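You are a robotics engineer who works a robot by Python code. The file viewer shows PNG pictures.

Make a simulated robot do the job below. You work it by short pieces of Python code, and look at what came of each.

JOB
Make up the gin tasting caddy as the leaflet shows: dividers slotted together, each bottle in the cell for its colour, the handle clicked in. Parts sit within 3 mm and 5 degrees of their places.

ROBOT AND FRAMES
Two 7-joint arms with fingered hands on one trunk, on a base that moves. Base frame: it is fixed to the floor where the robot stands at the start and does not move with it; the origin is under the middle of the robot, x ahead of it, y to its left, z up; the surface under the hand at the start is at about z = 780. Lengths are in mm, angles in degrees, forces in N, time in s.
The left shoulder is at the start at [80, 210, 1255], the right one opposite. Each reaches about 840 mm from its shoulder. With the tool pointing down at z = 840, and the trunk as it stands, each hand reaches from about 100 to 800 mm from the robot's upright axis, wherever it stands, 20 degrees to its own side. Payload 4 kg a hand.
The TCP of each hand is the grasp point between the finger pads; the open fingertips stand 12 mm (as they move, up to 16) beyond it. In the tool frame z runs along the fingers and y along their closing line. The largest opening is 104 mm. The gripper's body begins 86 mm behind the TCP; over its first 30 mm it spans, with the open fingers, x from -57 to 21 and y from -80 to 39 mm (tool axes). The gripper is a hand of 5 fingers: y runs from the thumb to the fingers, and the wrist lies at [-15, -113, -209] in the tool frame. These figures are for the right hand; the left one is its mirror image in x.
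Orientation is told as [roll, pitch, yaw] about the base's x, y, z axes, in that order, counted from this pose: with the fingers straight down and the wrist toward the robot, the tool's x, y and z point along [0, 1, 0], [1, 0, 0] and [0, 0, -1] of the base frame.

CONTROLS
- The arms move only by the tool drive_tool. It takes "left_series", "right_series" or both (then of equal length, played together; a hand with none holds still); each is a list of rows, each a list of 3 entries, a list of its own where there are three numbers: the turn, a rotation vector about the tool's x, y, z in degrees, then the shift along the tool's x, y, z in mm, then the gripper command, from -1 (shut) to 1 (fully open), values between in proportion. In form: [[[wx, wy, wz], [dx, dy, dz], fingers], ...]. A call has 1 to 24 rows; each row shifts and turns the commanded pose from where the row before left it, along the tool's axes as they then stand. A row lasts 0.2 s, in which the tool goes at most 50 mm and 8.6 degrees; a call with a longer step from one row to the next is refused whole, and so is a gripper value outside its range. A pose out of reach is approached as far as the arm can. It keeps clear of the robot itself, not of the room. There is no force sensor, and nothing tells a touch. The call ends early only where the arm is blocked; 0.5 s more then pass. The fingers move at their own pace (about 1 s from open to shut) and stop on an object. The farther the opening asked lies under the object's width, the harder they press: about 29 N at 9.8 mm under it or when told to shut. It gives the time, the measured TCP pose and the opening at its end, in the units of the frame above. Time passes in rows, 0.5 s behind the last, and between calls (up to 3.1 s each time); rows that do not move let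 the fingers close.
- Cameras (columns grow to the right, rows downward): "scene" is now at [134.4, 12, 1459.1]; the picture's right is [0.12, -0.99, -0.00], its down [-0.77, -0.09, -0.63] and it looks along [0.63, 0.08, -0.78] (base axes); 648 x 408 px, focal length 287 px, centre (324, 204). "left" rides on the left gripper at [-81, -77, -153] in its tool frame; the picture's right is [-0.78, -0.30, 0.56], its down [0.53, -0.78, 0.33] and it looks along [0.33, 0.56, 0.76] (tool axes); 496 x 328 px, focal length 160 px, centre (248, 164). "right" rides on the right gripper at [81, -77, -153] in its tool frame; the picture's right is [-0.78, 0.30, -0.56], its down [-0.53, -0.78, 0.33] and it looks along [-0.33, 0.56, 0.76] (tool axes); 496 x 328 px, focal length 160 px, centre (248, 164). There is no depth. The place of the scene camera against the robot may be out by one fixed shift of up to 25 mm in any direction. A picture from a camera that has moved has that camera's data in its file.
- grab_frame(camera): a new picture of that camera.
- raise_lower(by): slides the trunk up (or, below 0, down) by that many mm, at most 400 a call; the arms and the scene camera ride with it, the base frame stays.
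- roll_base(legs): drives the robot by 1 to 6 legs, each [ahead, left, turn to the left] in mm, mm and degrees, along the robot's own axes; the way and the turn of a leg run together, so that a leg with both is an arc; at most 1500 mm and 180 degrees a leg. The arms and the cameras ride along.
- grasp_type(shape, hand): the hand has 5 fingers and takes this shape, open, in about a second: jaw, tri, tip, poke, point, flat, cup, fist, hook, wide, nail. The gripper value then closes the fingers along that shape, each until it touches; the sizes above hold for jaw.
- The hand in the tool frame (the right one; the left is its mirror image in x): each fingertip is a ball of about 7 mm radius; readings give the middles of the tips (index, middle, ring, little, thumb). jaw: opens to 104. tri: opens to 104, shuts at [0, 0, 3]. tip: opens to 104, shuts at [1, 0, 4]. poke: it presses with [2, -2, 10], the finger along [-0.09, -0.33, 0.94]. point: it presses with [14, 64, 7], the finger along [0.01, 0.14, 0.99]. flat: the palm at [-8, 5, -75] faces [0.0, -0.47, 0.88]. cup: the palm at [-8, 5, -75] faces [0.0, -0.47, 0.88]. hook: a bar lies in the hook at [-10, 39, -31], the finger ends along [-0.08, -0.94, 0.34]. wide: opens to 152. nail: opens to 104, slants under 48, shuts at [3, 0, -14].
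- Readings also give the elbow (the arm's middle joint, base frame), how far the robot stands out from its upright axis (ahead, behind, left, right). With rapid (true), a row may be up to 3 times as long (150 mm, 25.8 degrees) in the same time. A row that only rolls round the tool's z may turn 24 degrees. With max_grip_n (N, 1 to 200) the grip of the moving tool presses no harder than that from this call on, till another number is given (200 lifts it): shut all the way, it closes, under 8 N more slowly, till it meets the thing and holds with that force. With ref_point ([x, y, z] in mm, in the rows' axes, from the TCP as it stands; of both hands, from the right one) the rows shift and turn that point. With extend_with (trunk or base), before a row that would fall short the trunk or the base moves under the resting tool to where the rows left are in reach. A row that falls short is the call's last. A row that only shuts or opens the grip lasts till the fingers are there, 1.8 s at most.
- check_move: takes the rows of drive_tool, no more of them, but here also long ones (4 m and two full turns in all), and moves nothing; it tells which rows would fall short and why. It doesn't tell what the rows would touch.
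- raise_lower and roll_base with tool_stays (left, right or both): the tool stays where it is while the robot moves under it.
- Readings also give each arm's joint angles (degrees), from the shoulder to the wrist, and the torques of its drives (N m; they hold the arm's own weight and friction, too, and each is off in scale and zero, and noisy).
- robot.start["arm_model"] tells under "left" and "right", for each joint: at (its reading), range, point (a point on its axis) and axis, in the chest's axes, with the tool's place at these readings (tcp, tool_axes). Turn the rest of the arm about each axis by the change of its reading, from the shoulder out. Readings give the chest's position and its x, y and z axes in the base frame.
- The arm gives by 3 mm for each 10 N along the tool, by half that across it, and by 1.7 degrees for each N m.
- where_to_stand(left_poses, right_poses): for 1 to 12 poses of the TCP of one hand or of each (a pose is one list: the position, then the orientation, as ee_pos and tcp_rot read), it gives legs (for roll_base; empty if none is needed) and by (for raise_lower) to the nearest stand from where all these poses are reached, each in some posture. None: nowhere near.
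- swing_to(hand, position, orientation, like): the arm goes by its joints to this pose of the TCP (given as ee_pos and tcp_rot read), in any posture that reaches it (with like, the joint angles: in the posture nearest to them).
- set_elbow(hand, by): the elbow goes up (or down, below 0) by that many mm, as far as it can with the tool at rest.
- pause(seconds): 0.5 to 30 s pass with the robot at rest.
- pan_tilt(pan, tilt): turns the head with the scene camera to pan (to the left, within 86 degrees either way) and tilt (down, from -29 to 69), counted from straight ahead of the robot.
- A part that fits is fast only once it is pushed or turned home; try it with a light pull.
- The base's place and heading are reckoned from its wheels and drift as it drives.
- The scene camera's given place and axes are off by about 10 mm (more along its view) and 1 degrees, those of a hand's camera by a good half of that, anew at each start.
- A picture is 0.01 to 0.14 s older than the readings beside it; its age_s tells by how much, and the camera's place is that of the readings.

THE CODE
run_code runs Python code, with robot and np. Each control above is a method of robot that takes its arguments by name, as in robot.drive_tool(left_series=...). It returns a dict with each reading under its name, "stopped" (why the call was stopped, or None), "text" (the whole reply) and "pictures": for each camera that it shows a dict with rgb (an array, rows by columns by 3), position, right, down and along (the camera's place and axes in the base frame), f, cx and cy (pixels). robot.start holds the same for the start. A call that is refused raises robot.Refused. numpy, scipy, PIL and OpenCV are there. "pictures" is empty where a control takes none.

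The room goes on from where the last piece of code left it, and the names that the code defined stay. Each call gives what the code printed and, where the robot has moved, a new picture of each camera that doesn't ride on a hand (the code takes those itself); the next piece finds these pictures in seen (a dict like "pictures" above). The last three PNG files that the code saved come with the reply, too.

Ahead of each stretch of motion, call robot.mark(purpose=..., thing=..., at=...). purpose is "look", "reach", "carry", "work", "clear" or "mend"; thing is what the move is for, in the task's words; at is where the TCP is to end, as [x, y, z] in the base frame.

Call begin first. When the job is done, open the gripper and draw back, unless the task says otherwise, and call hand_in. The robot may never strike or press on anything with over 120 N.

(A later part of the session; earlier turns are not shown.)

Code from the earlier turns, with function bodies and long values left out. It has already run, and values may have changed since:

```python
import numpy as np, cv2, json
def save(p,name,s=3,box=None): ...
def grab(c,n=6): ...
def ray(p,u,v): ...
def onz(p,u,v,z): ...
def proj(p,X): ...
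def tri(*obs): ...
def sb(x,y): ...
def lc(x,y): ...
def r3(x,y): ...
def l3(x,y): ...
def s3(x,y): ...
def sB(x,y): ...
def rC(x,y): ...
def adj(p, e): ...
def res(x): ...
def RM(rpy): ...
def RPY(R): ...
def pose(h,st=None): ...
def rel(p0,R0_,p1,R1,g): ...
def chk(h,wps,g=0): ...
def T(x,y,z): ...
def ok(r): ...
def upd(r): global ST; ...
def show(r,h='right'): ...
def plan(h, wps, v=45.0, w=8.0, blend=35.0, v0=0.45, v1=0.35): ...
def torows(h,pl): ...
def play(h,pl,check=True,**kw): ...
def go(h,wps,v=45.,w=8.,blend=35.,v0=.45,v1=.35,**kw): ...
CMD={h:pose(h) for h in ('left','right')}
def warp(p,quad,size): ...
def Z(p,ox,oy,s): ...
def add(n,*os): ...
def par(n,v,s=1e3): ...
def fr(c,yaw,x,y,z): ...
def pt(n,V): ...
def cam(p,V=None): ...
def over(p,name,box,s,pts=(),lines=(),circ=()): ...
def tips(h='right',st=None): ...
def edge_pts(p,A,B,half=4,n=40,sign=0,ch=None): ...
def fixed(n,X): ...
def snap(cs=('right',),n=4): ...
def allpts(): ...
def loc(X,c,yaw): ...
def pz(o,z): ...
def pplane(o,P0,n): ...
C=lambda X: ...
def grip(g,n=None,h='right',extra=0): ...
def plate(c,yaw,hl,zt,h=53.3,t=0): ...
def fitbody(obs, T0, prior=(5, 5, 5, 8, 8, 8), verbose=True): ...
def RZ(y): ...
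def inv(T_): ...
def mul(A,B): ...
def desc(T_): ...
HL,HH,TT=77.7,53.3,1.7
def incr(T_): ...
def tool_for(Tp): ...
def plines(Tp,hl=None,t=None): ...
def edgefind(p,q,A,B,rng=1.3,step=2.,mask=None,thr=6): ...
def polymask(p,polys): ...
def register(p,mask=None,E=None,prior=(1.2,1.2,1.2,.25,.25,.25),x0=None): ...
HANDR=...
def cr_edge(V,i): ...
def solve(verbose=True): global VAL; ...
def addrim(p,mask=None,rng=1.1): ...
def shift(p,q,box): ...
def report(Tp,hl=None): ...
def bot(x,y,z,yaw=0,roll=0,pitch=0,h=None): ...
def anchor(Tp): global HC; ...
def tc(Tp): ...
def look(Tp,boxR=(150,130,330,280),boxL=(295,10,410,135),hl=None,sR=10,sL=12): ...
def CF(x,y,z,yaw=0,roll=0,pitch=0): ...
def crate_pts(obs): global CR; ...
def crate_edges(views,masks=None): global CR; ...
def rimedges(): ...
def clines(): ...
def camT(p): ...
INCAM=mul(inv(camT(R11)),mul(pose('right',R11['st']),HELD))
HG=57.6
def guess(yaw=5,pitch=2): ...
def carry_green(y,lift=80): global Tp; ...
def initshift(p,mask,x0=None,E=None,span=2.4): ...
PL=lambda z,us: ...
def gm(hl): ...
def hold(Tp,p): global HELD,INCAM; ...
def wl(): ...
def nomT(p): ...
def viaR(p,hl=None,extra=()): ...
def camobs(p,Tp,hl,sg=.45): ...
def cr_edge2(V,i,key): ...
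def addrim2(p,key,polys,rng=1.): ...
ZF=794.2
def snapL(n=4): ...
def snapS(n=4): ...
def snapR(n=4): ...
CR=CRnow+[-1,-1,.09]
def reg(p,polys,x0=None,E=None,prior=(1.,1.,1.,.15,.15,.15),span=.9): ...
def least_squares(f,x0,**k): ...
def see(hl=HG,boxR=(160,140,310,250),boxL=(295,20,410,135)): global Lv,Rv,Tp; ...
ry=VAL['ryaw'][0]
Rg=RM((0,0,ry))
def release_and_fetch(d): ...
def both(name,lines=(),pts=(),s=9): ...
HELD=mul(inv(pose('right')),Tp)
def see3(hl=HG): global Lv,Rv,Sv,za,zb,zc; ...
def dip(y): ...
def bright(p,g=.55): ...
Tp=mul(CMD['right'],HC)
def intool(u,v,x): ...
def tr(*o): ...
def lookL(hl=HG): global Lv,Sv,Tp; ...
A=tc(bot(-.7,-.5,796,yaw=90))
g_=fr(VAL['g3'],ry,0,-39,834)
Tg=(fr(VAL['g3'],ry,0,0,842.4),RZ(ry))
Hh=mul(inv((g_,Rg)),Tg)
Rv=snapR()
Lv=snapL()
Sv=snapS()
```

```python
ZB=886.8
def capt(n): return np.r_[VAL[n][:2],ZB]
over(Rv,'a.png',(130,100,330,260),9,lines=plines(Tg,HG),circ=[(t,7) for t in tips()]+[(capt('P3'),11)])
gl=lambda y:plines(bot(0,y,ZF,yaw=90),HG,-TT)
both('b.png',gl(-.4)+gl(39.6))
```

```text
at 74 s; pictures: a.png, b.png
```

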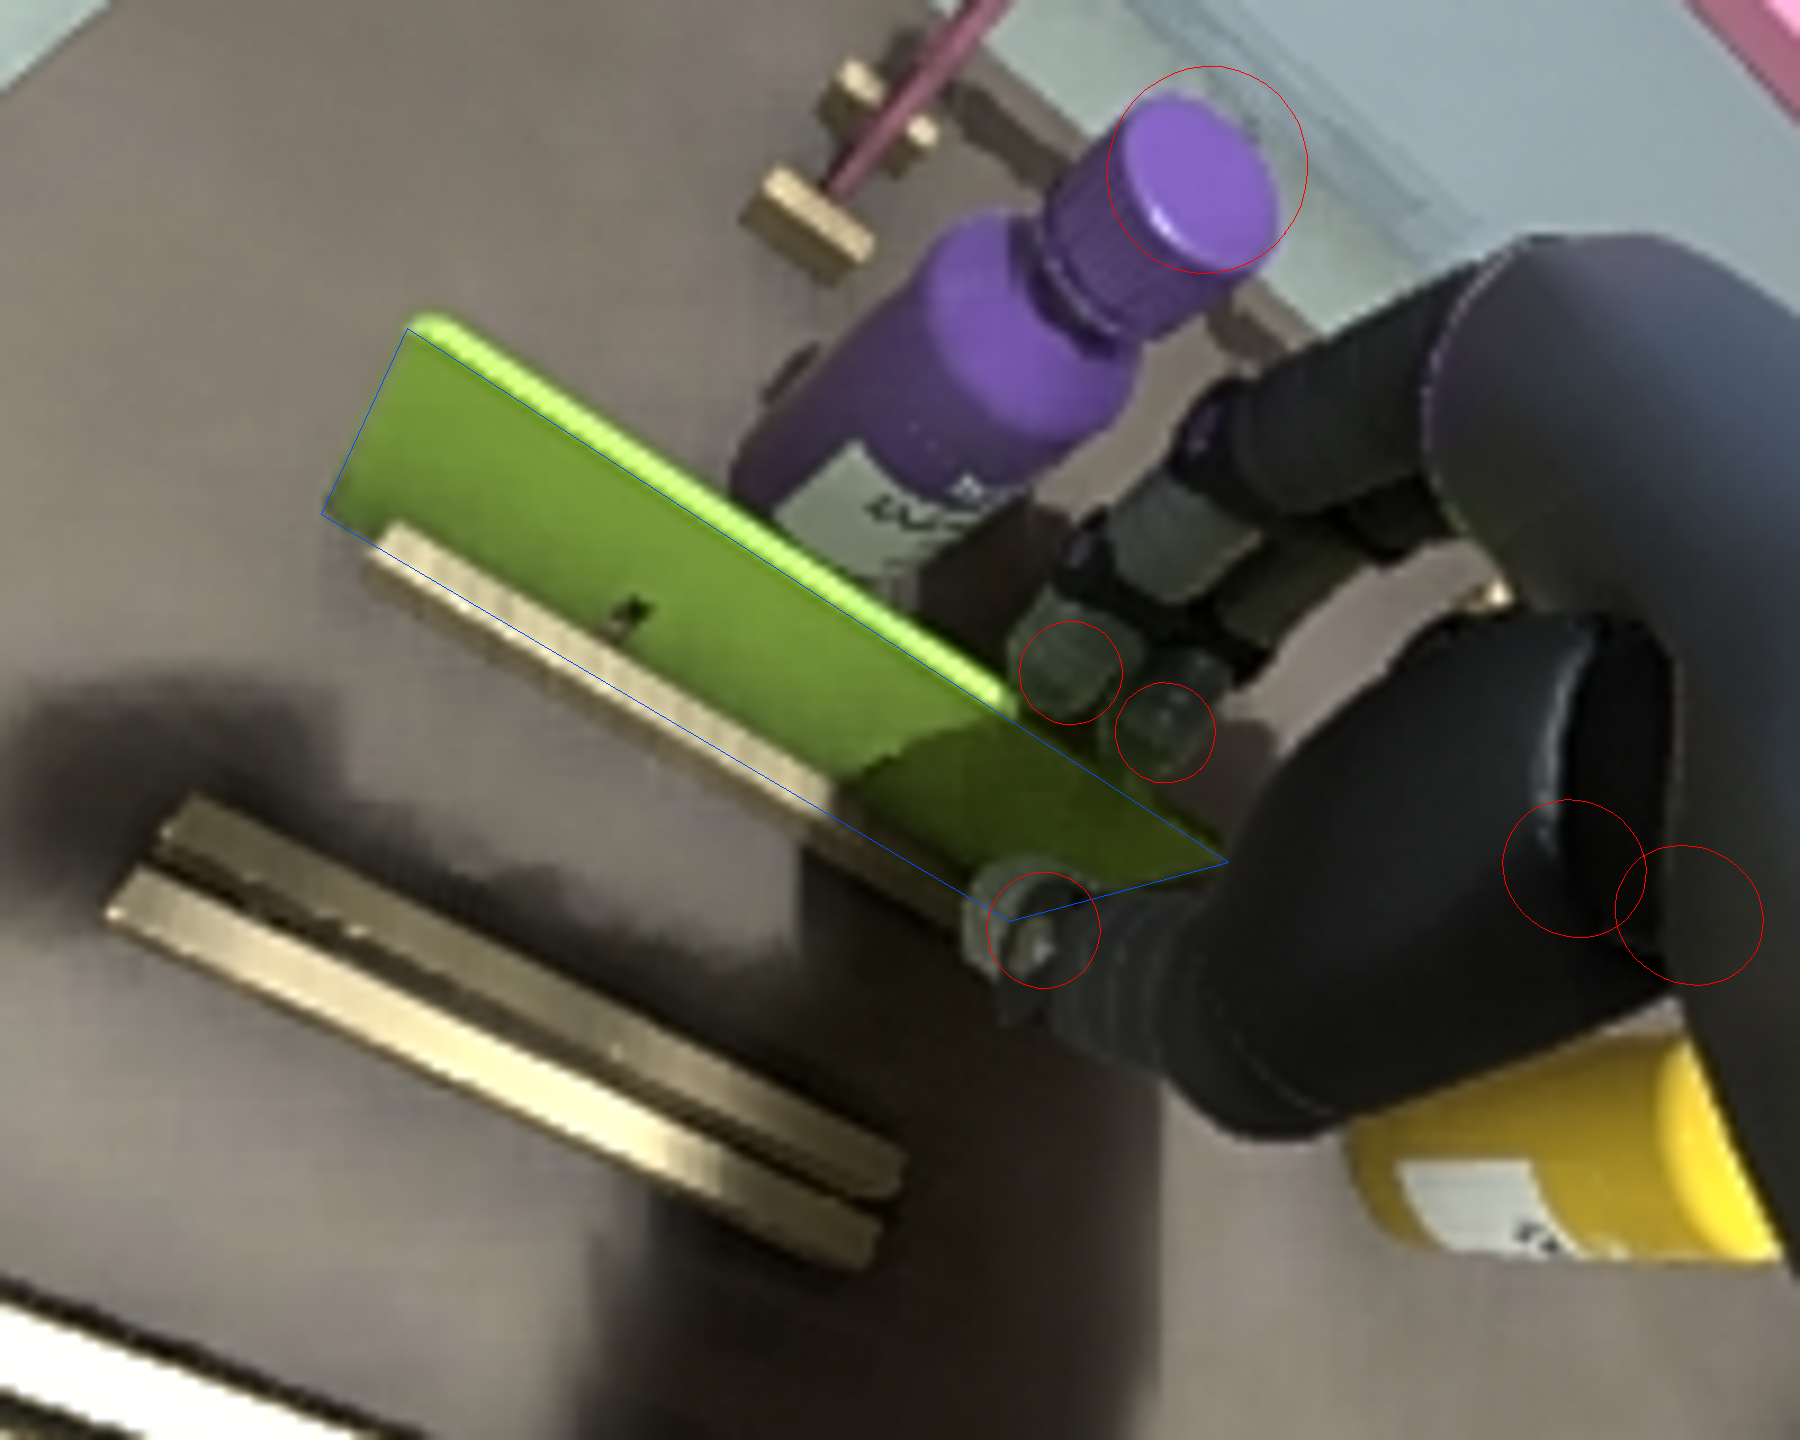

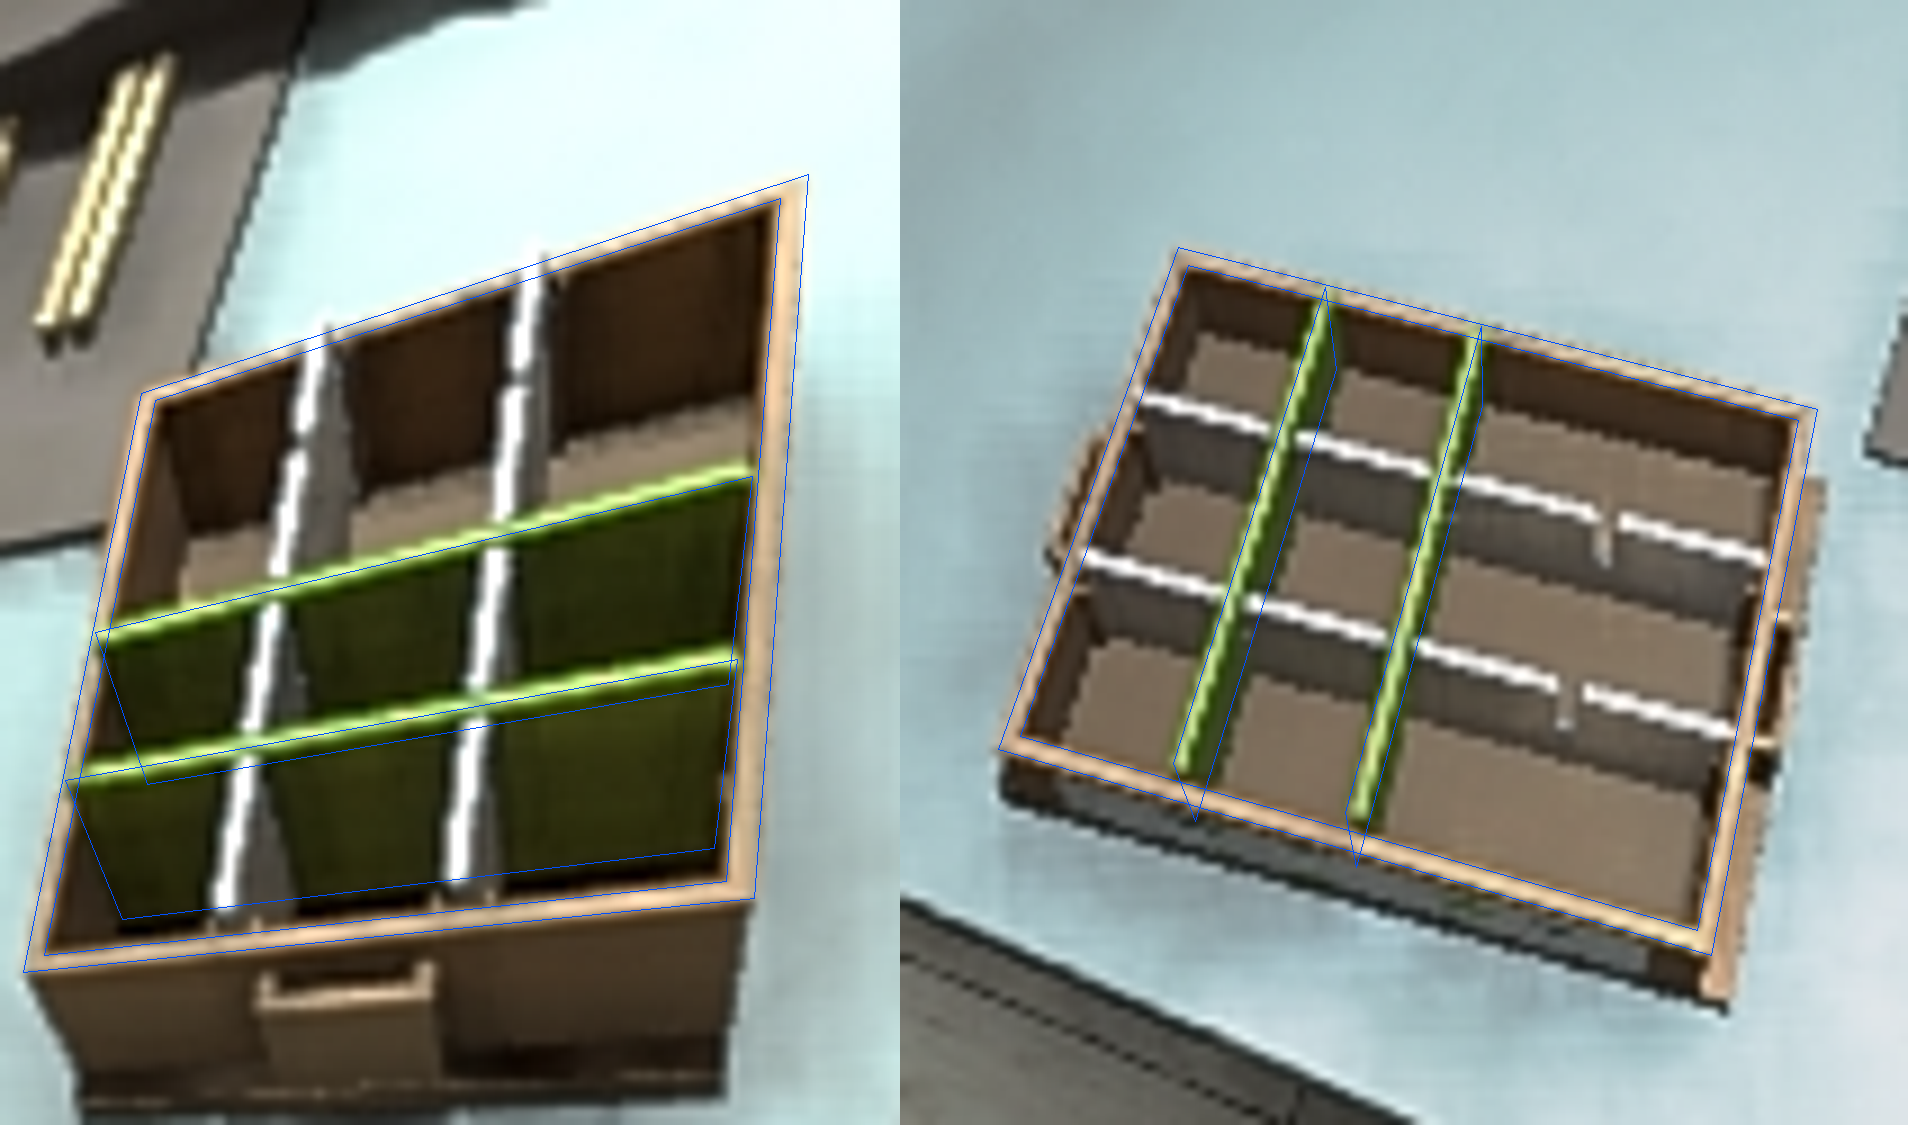

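```python
over(Rv,'p3.png',(130,100,330,260),9) ; R_g3=Rv
grip(-1,12)
Rv=snapR();hold(Tg,Rv)
A=tc(bot(0,-40.3,872,yaw=90));B=tc(bot(0,-40.3,862,yaw=90))
robot.mark(purpose='carry',thing='cross divider',at=list(map(float,tc(bot(0,-40.3,ZF,yaw=90))[0])))
r=go('right',[(CMD['right'][0]+[0,0,84],None,None,28),A+(None,40),B+(None,14)],blend=14,w=8.3);print(r['right_fingertips'])
Tp=mul(pose('right'),HELD);report(Tp,HG)
Rv=snapR();Lv=snapL();Sv=snapS()
over(Rv,'a.png',(130,110,310,260),10,lines=plines(Tp,HG)+clines());over(Lv,'b.png',(295,0,410,125),13,lines=plines(Tp,HG,-TT)+clines());over(Sv,'c.png',(268,255,380,360),12,lines=plines(Tp,HG)+clines())
```

```text
t 76.1 stopped None | pos [834.3, 45.7, 834.9] rot [0.2, 0.1, 11.4] open 0.1 | cmd [834.   47.1 834. ] [ 0.   0.  11.3] | q [4.5, 21.6, 4.5, 79.4, -5.3, -64.0, 6.3] chest z 1255.2
[[8.2, 4.2, 3.9], [-8.3, 4.1, 4.3], [-24.7, -7.2, -60.9], [-35.7, -7.9, -66.3], [-0.1, -9.3, 2.2]]
in tool ([0.01, 40.44, 7.36], [-0.2, -0.1, -0.09])
t 79.8 stopped None | pos [514.9, 198.0, 908.9] rot [0.1, -0.3, 107.3] open 0.2 | cmd [515.4 199.9 906.9] [  0.    0.  107.4] | q [-6.1, 10.7, -14.9, 108.7, 34.6, -96.4, -49.0] chest z 1254.8
[[9.5, 5.3, 3.0], [-7.7, 3.0, 4.3], [-25.4, -3.4, -66.0], [-37.2, -5.1, -71.3], [1.2, -7.8, 1.6]]
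in crate ([-2.52, -41.93, 916.33], [-0.1, -0.4, 89.79]) bottom corners [-60.  -41.4 862.9] [ 55.2 -41.8 863.1]
at 80 s; pictures: scene, a.png, b.png, c.png
```

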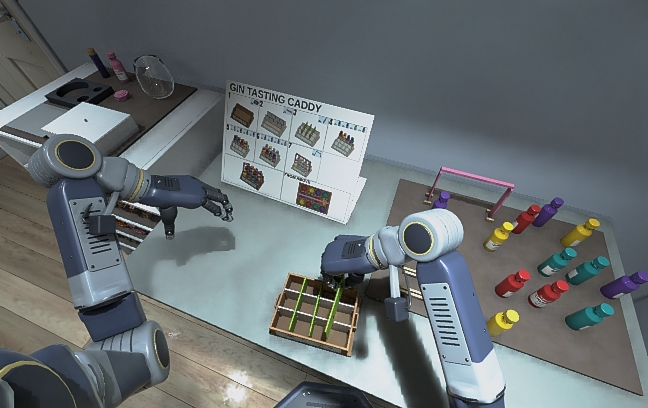

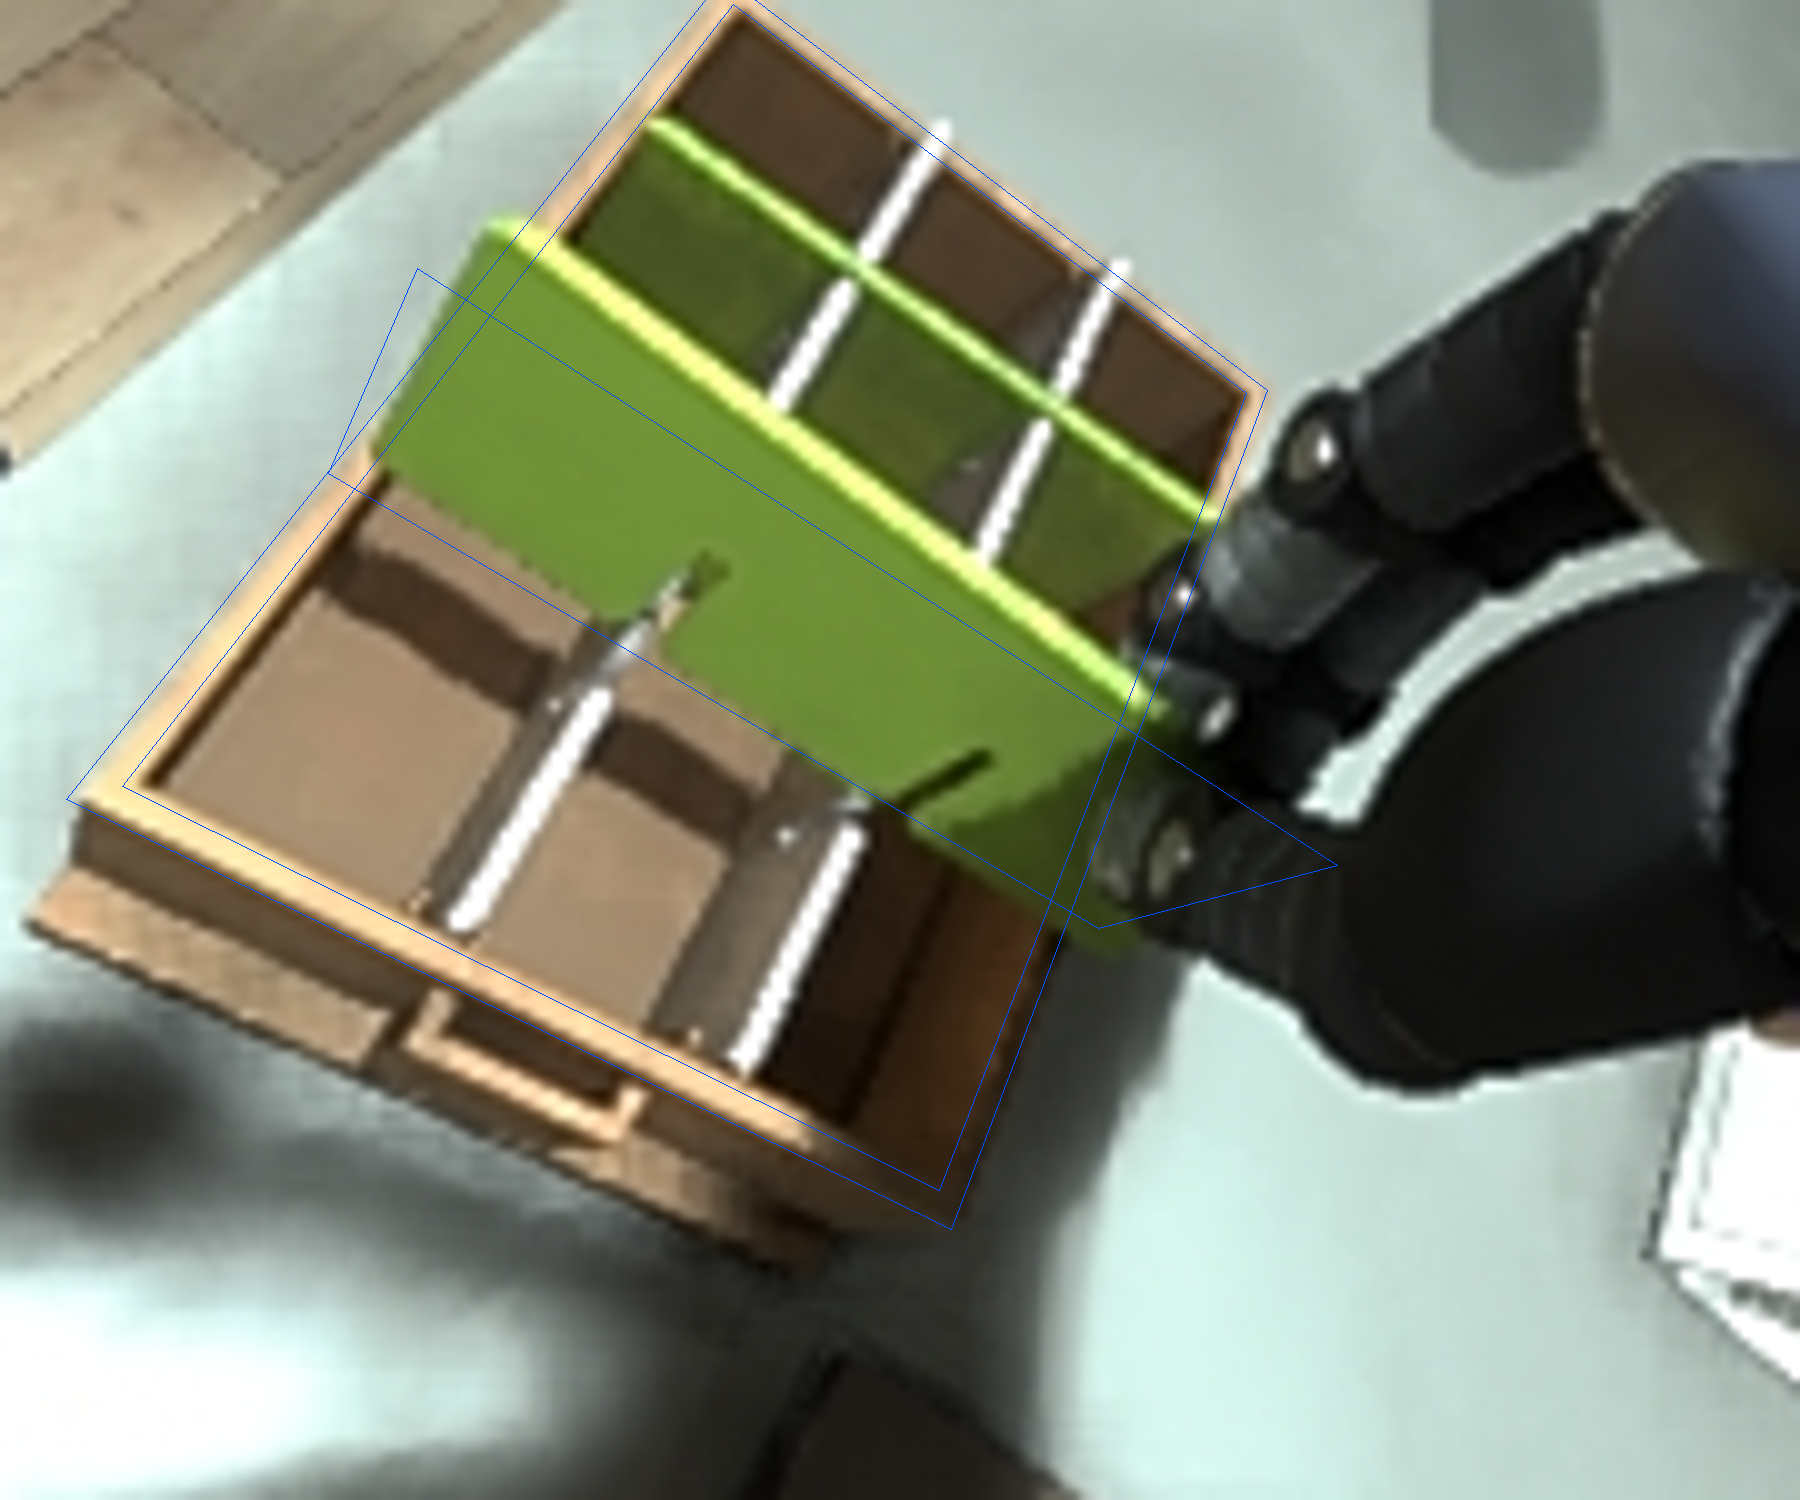

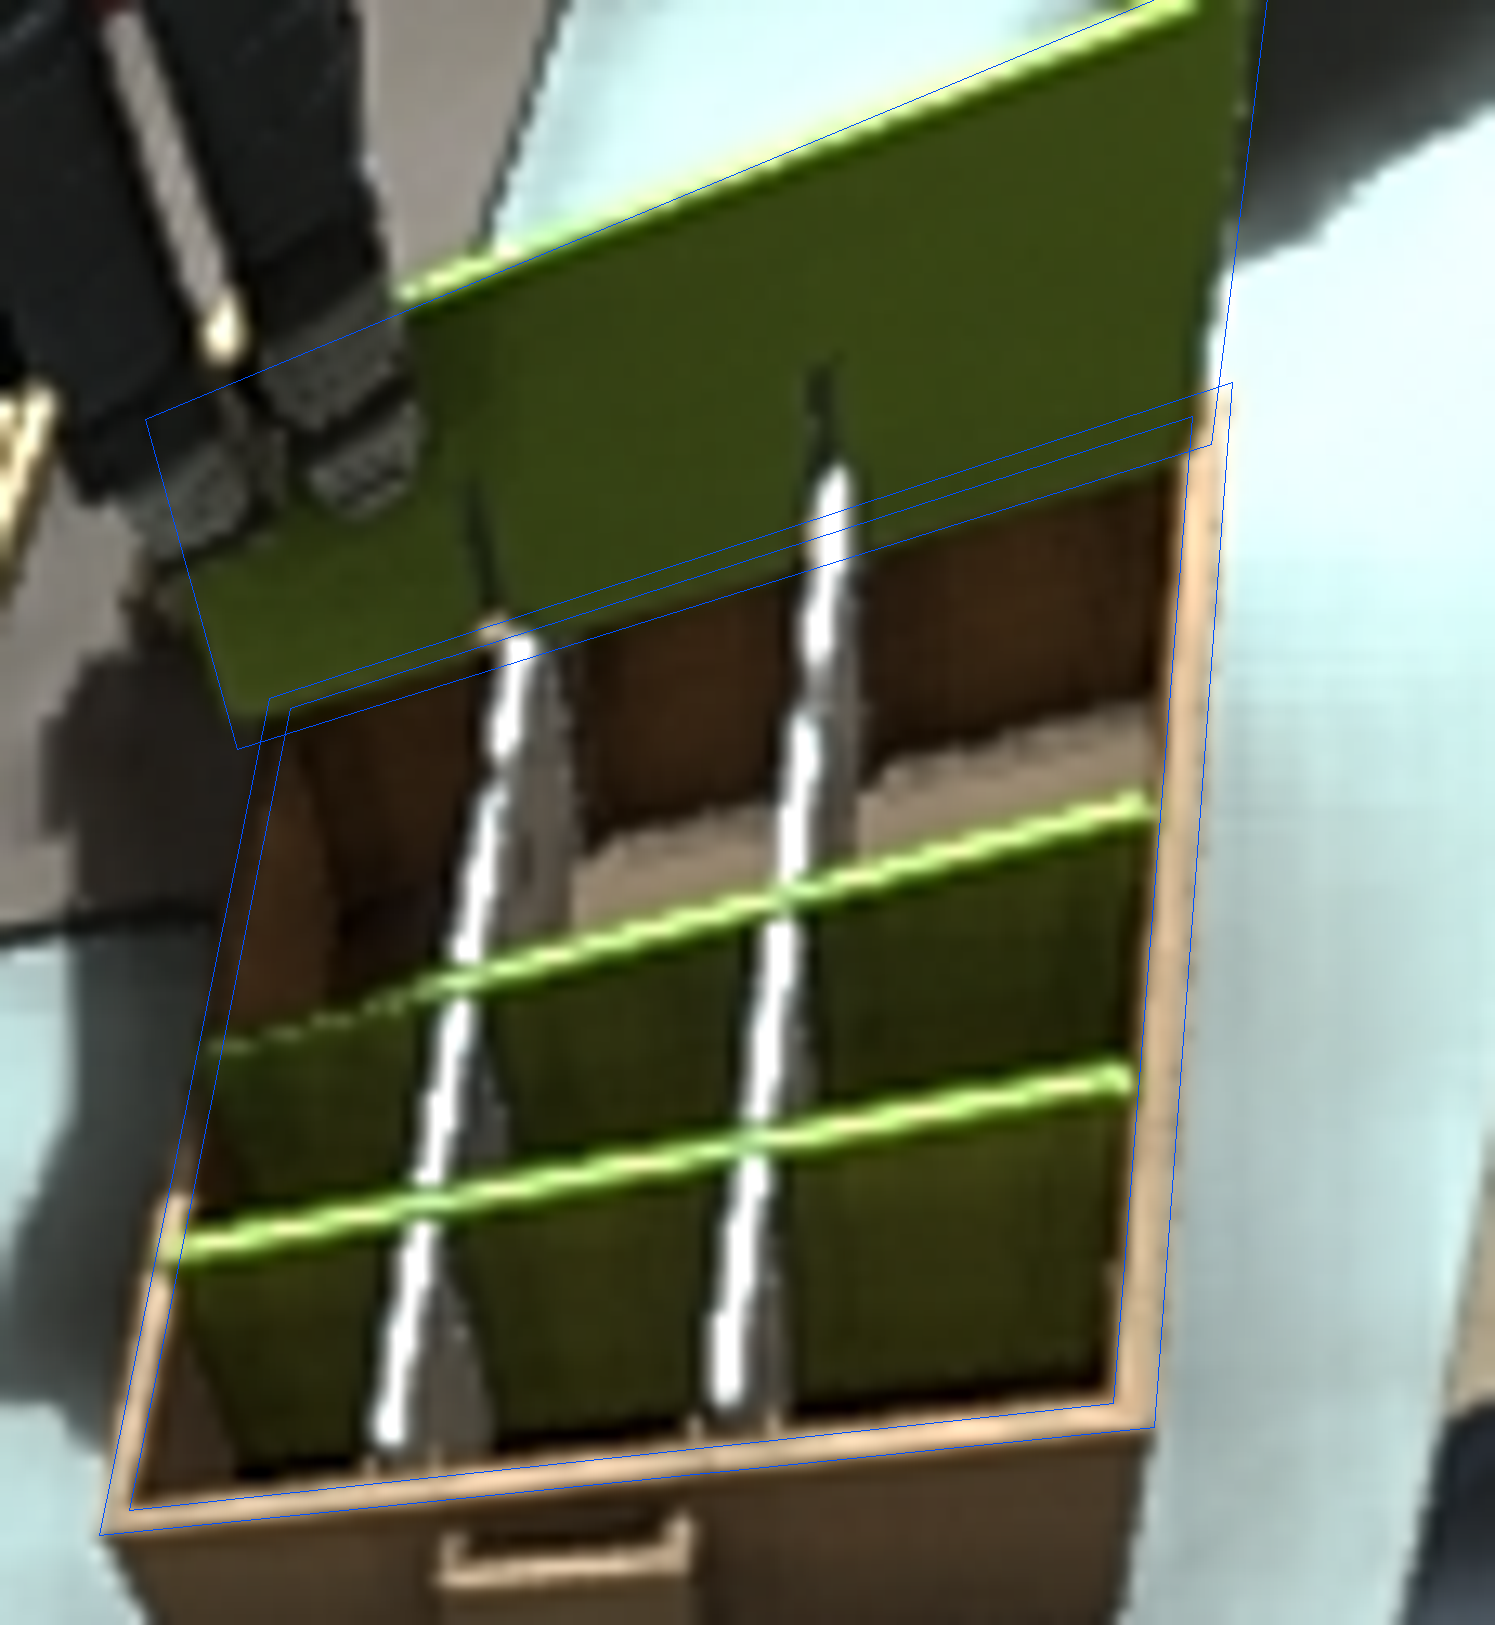

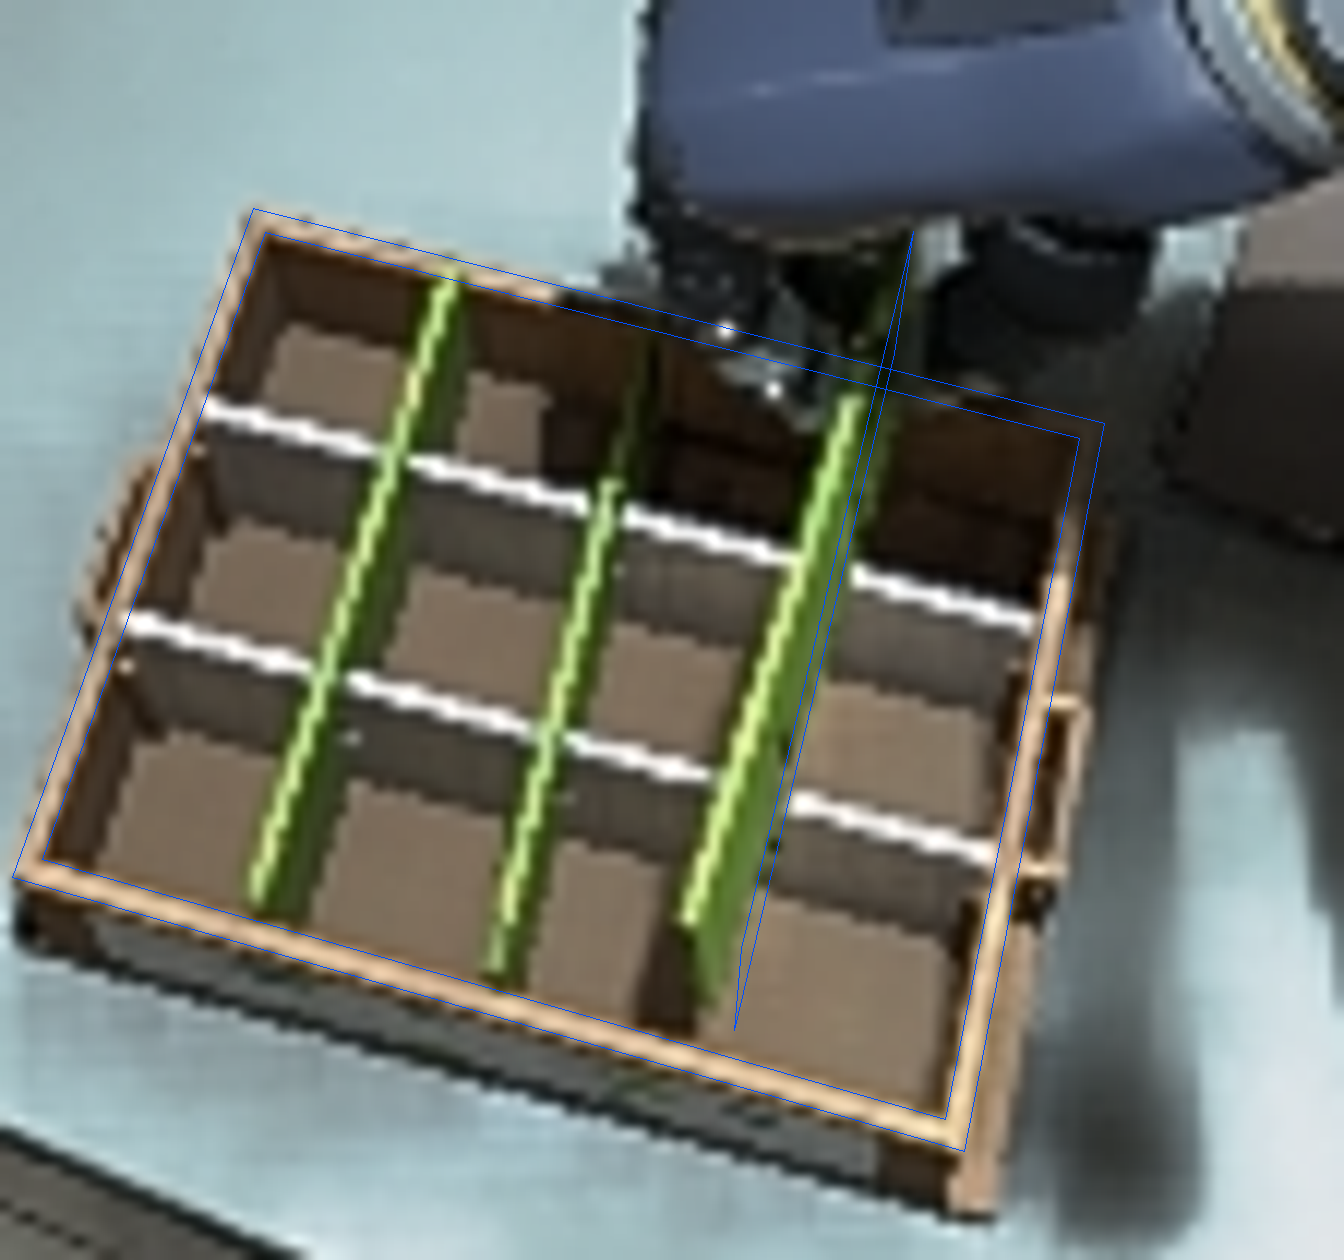

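```python
za=Z(Rv,130,110,10);zb=Z(Lv,295,0,13);zc=Z(Sv,268,255,12)
reg(Rv,[HANDR,np.array([za(*p)[1:] for p in[(470,205),(360,455),(1120,970),(1350,830),(520,205)]])])
G=gm(HG)
obs=[(za(487,233),(-TT,HG,0),.6),(za(372,452),(-TT,HG,-HH),.6),(za(560,258),G['TOP']),(za(1100,672),G['TOP']),(za(560,586),G['BN']),(za(1040,916),G['BN']),(za(430,340),((-TT,HG,0),(-TT,HG,-HH))),
(zb(430,283),G['TOP']),(zb(1160,15),G['TOP']),(zb(300,712),G['BF']),(zb(700,597),G['BF']),(zb(1100,482),G['BF']),(zb(225,705),G['EF']),(zb(1238,130),G['EN']),(zb(1205,350),G['EN']),(zb(485,560),G['SF'],.6),(zb(822,420),G['SN'],.6),
(zc(848,410),G['TOP']),(zc(692,910),G['TOP']),(zc(742,745),G['TOP'])]
Tp=fitbody(obs,Tp);report(Tp,HG);hold(Tp,Rv)
over(Rv,'a.png',(130,110,310,260),10,lines=plines(Tp,HG)+clines());over(Lv,'b.png',(295,0,410,125),13,lines=plines(Tp,HG,-TT)+clines())
```

```text
reg [-1.13, 0.45, -1.05, 0.05, 0.04, 0.21] [(17, -0.1), (41, 0.0), (31, 0.01), (32, 0.1), (14, -0.09), (47, 0.0), (35, 0.01), (1, -0.41)]
res [ 0.5 -1.1 -0.5  0.3 -0.5  0.7  0.2  0.4 -0.1  1.3 -0.4 -1.  -0.1  0.9  0.6 -1.1  0.6 -0.5 -0.  -1.2 -0.2 -0.8] 
sd [0.27, 0.26, 0.28, 0.34, 0.42, 0.28]
in crate ([-0.93, -39.46, 917.28], [0.2, 3.02, 85.75]) bottom corners [-58.8 -38.  864.3] [ 56.1 -46.5 863.9]
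in tool ([2.49, 38.85, 8.3], [0.08, 3.31, -4.15])
at 80 s; pictures: a.png, b.png
```

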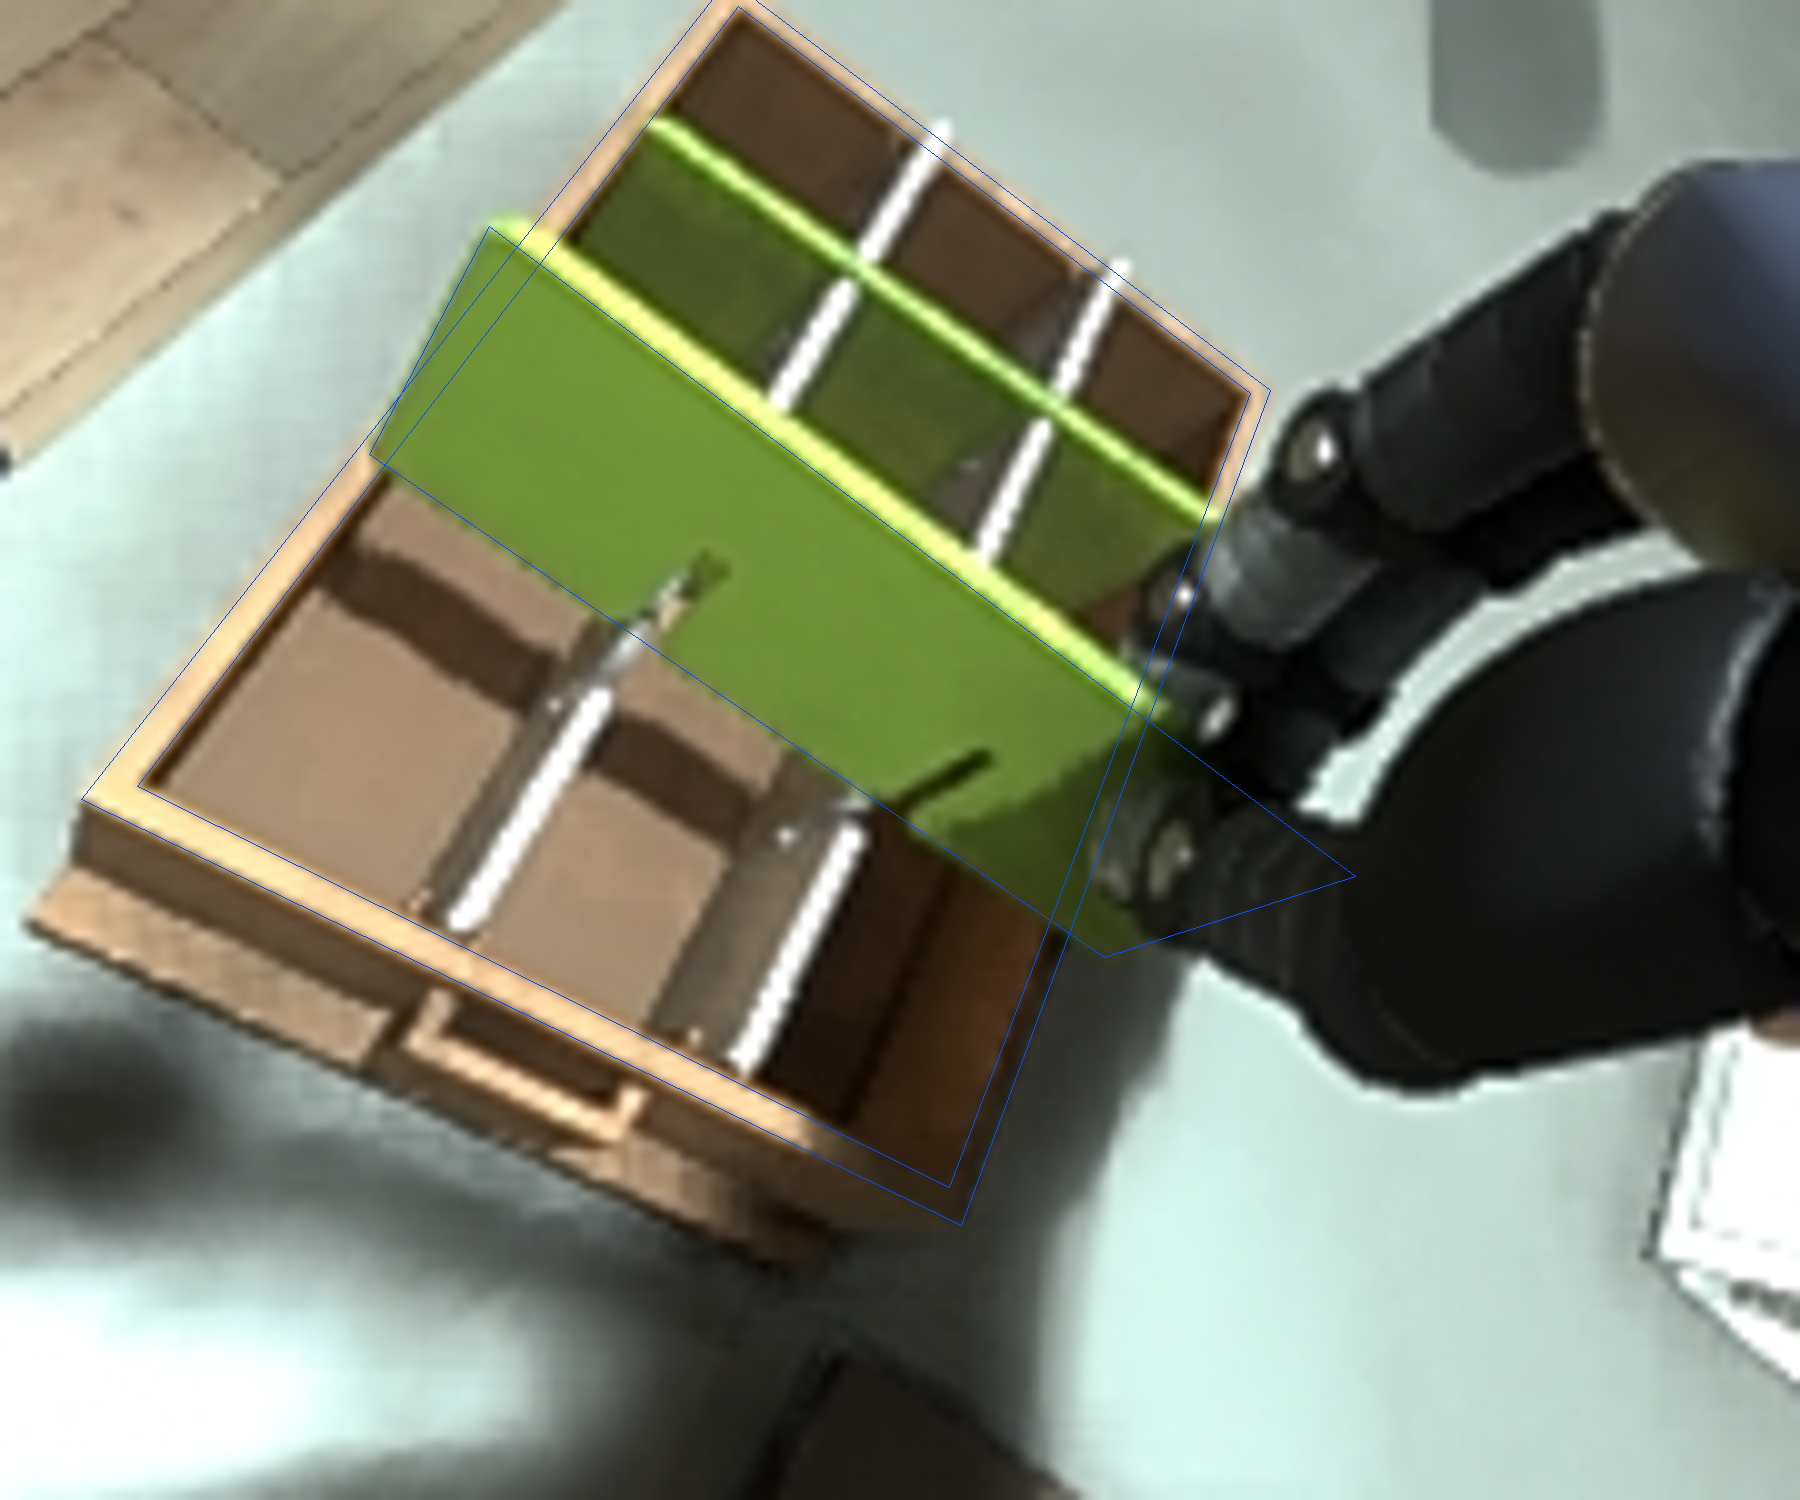

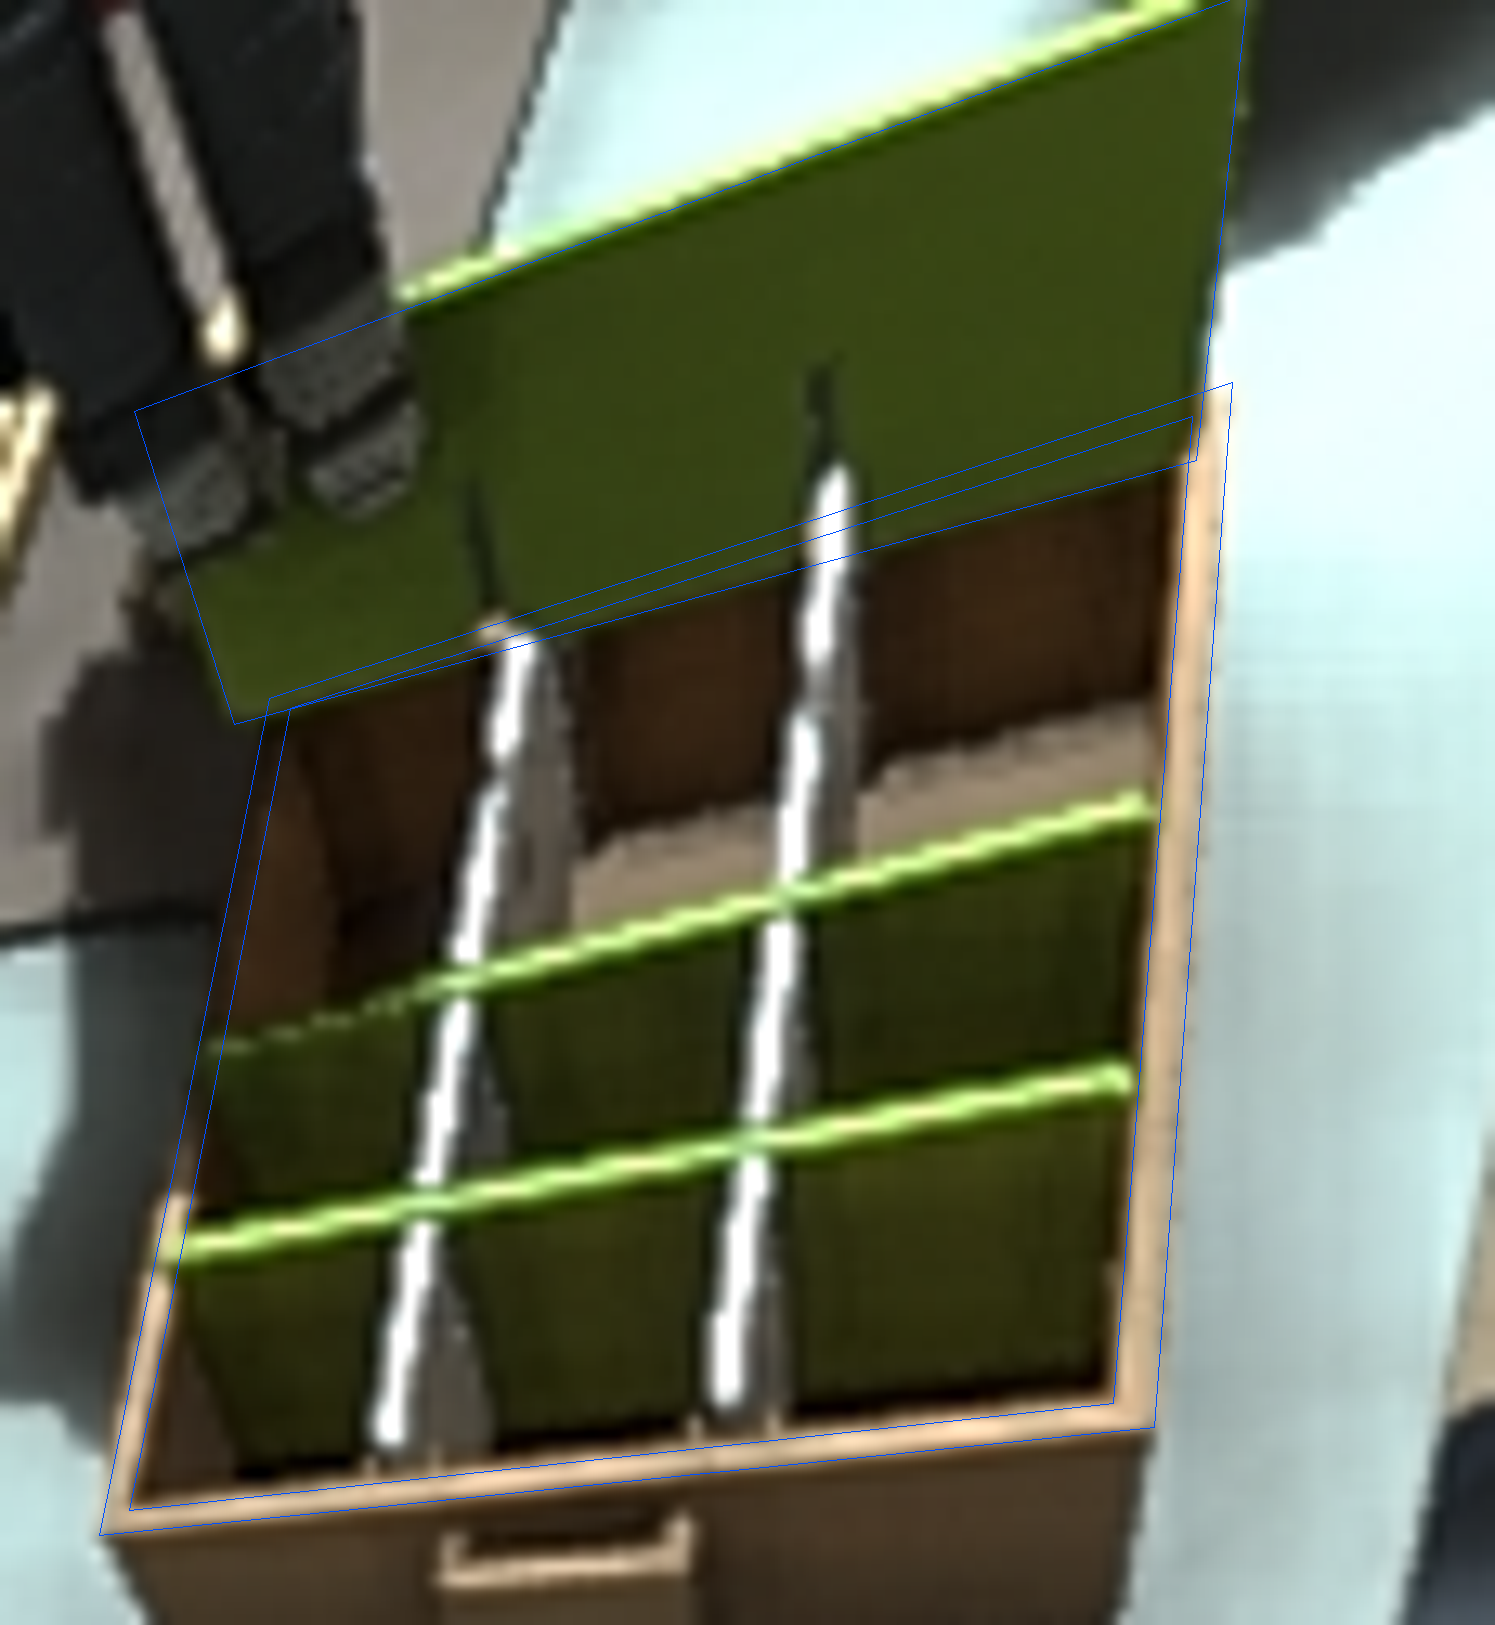

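```python
A=tc(bot(-.4,-40.3,852,yaw=90));B=tc(bot(-.4,-40.3,840,yaw=90))
r=go('right',[A+(None,9),B+(None,7)],blend=3,w=3)
def see2(hl=HG,boxR=(130,110,310,260),boxL=(295,0,410,125)):
    global Tp,Rv,Lv
    Rv=snapR();Lv=snapL();VAL['n%d'%id(Rv)]=np.zeros(6);Tp=mul(camT(Rv),INCAM)
    reg(Rv,[HANDR,proj(cam(Rv),plines(Tp,hl)[0])],span=1.8);Tp=mul(camT(Rv),INCAM);report(Tp,hl)
    over(Rv,'a.png',boxR,10,lines=plines(Tp,hl)+clines());over(Lv,'b.png',boxL,13,lines=plines(Tp,hl,-TT)+clines())
see2()
```

```text
t 81.1 stopped None | pos [513.7, 200.8, 884.9] rot [-0.3, -3.2, 111.7] open 0.2 | cmd [515.1 202.6 883.2] [ -0.4  -3.  111.7] | q [-4.7, 8.3, -14.0, 104.6, 38.3, -92.7, -57.9] chest z 1254.1
reg [-0.04, 1.87, -0.34, 0.13, 0.08, 0.08] [(9, -0.19), (45, 0.0), (35, 0.1), (33, 0.1), (15, 0.01), (53, 0.0), (40, -0.2), (4, -0.35)]
in crate ([-0.23, -40.59, 892.85], [0.0, -0.11, 90.03]) bottom corners [-57.8 -40.5 839.6] [ 57.4 -40.5 839.5]
at 81 s; pictures: scene, a.png, b.png
```

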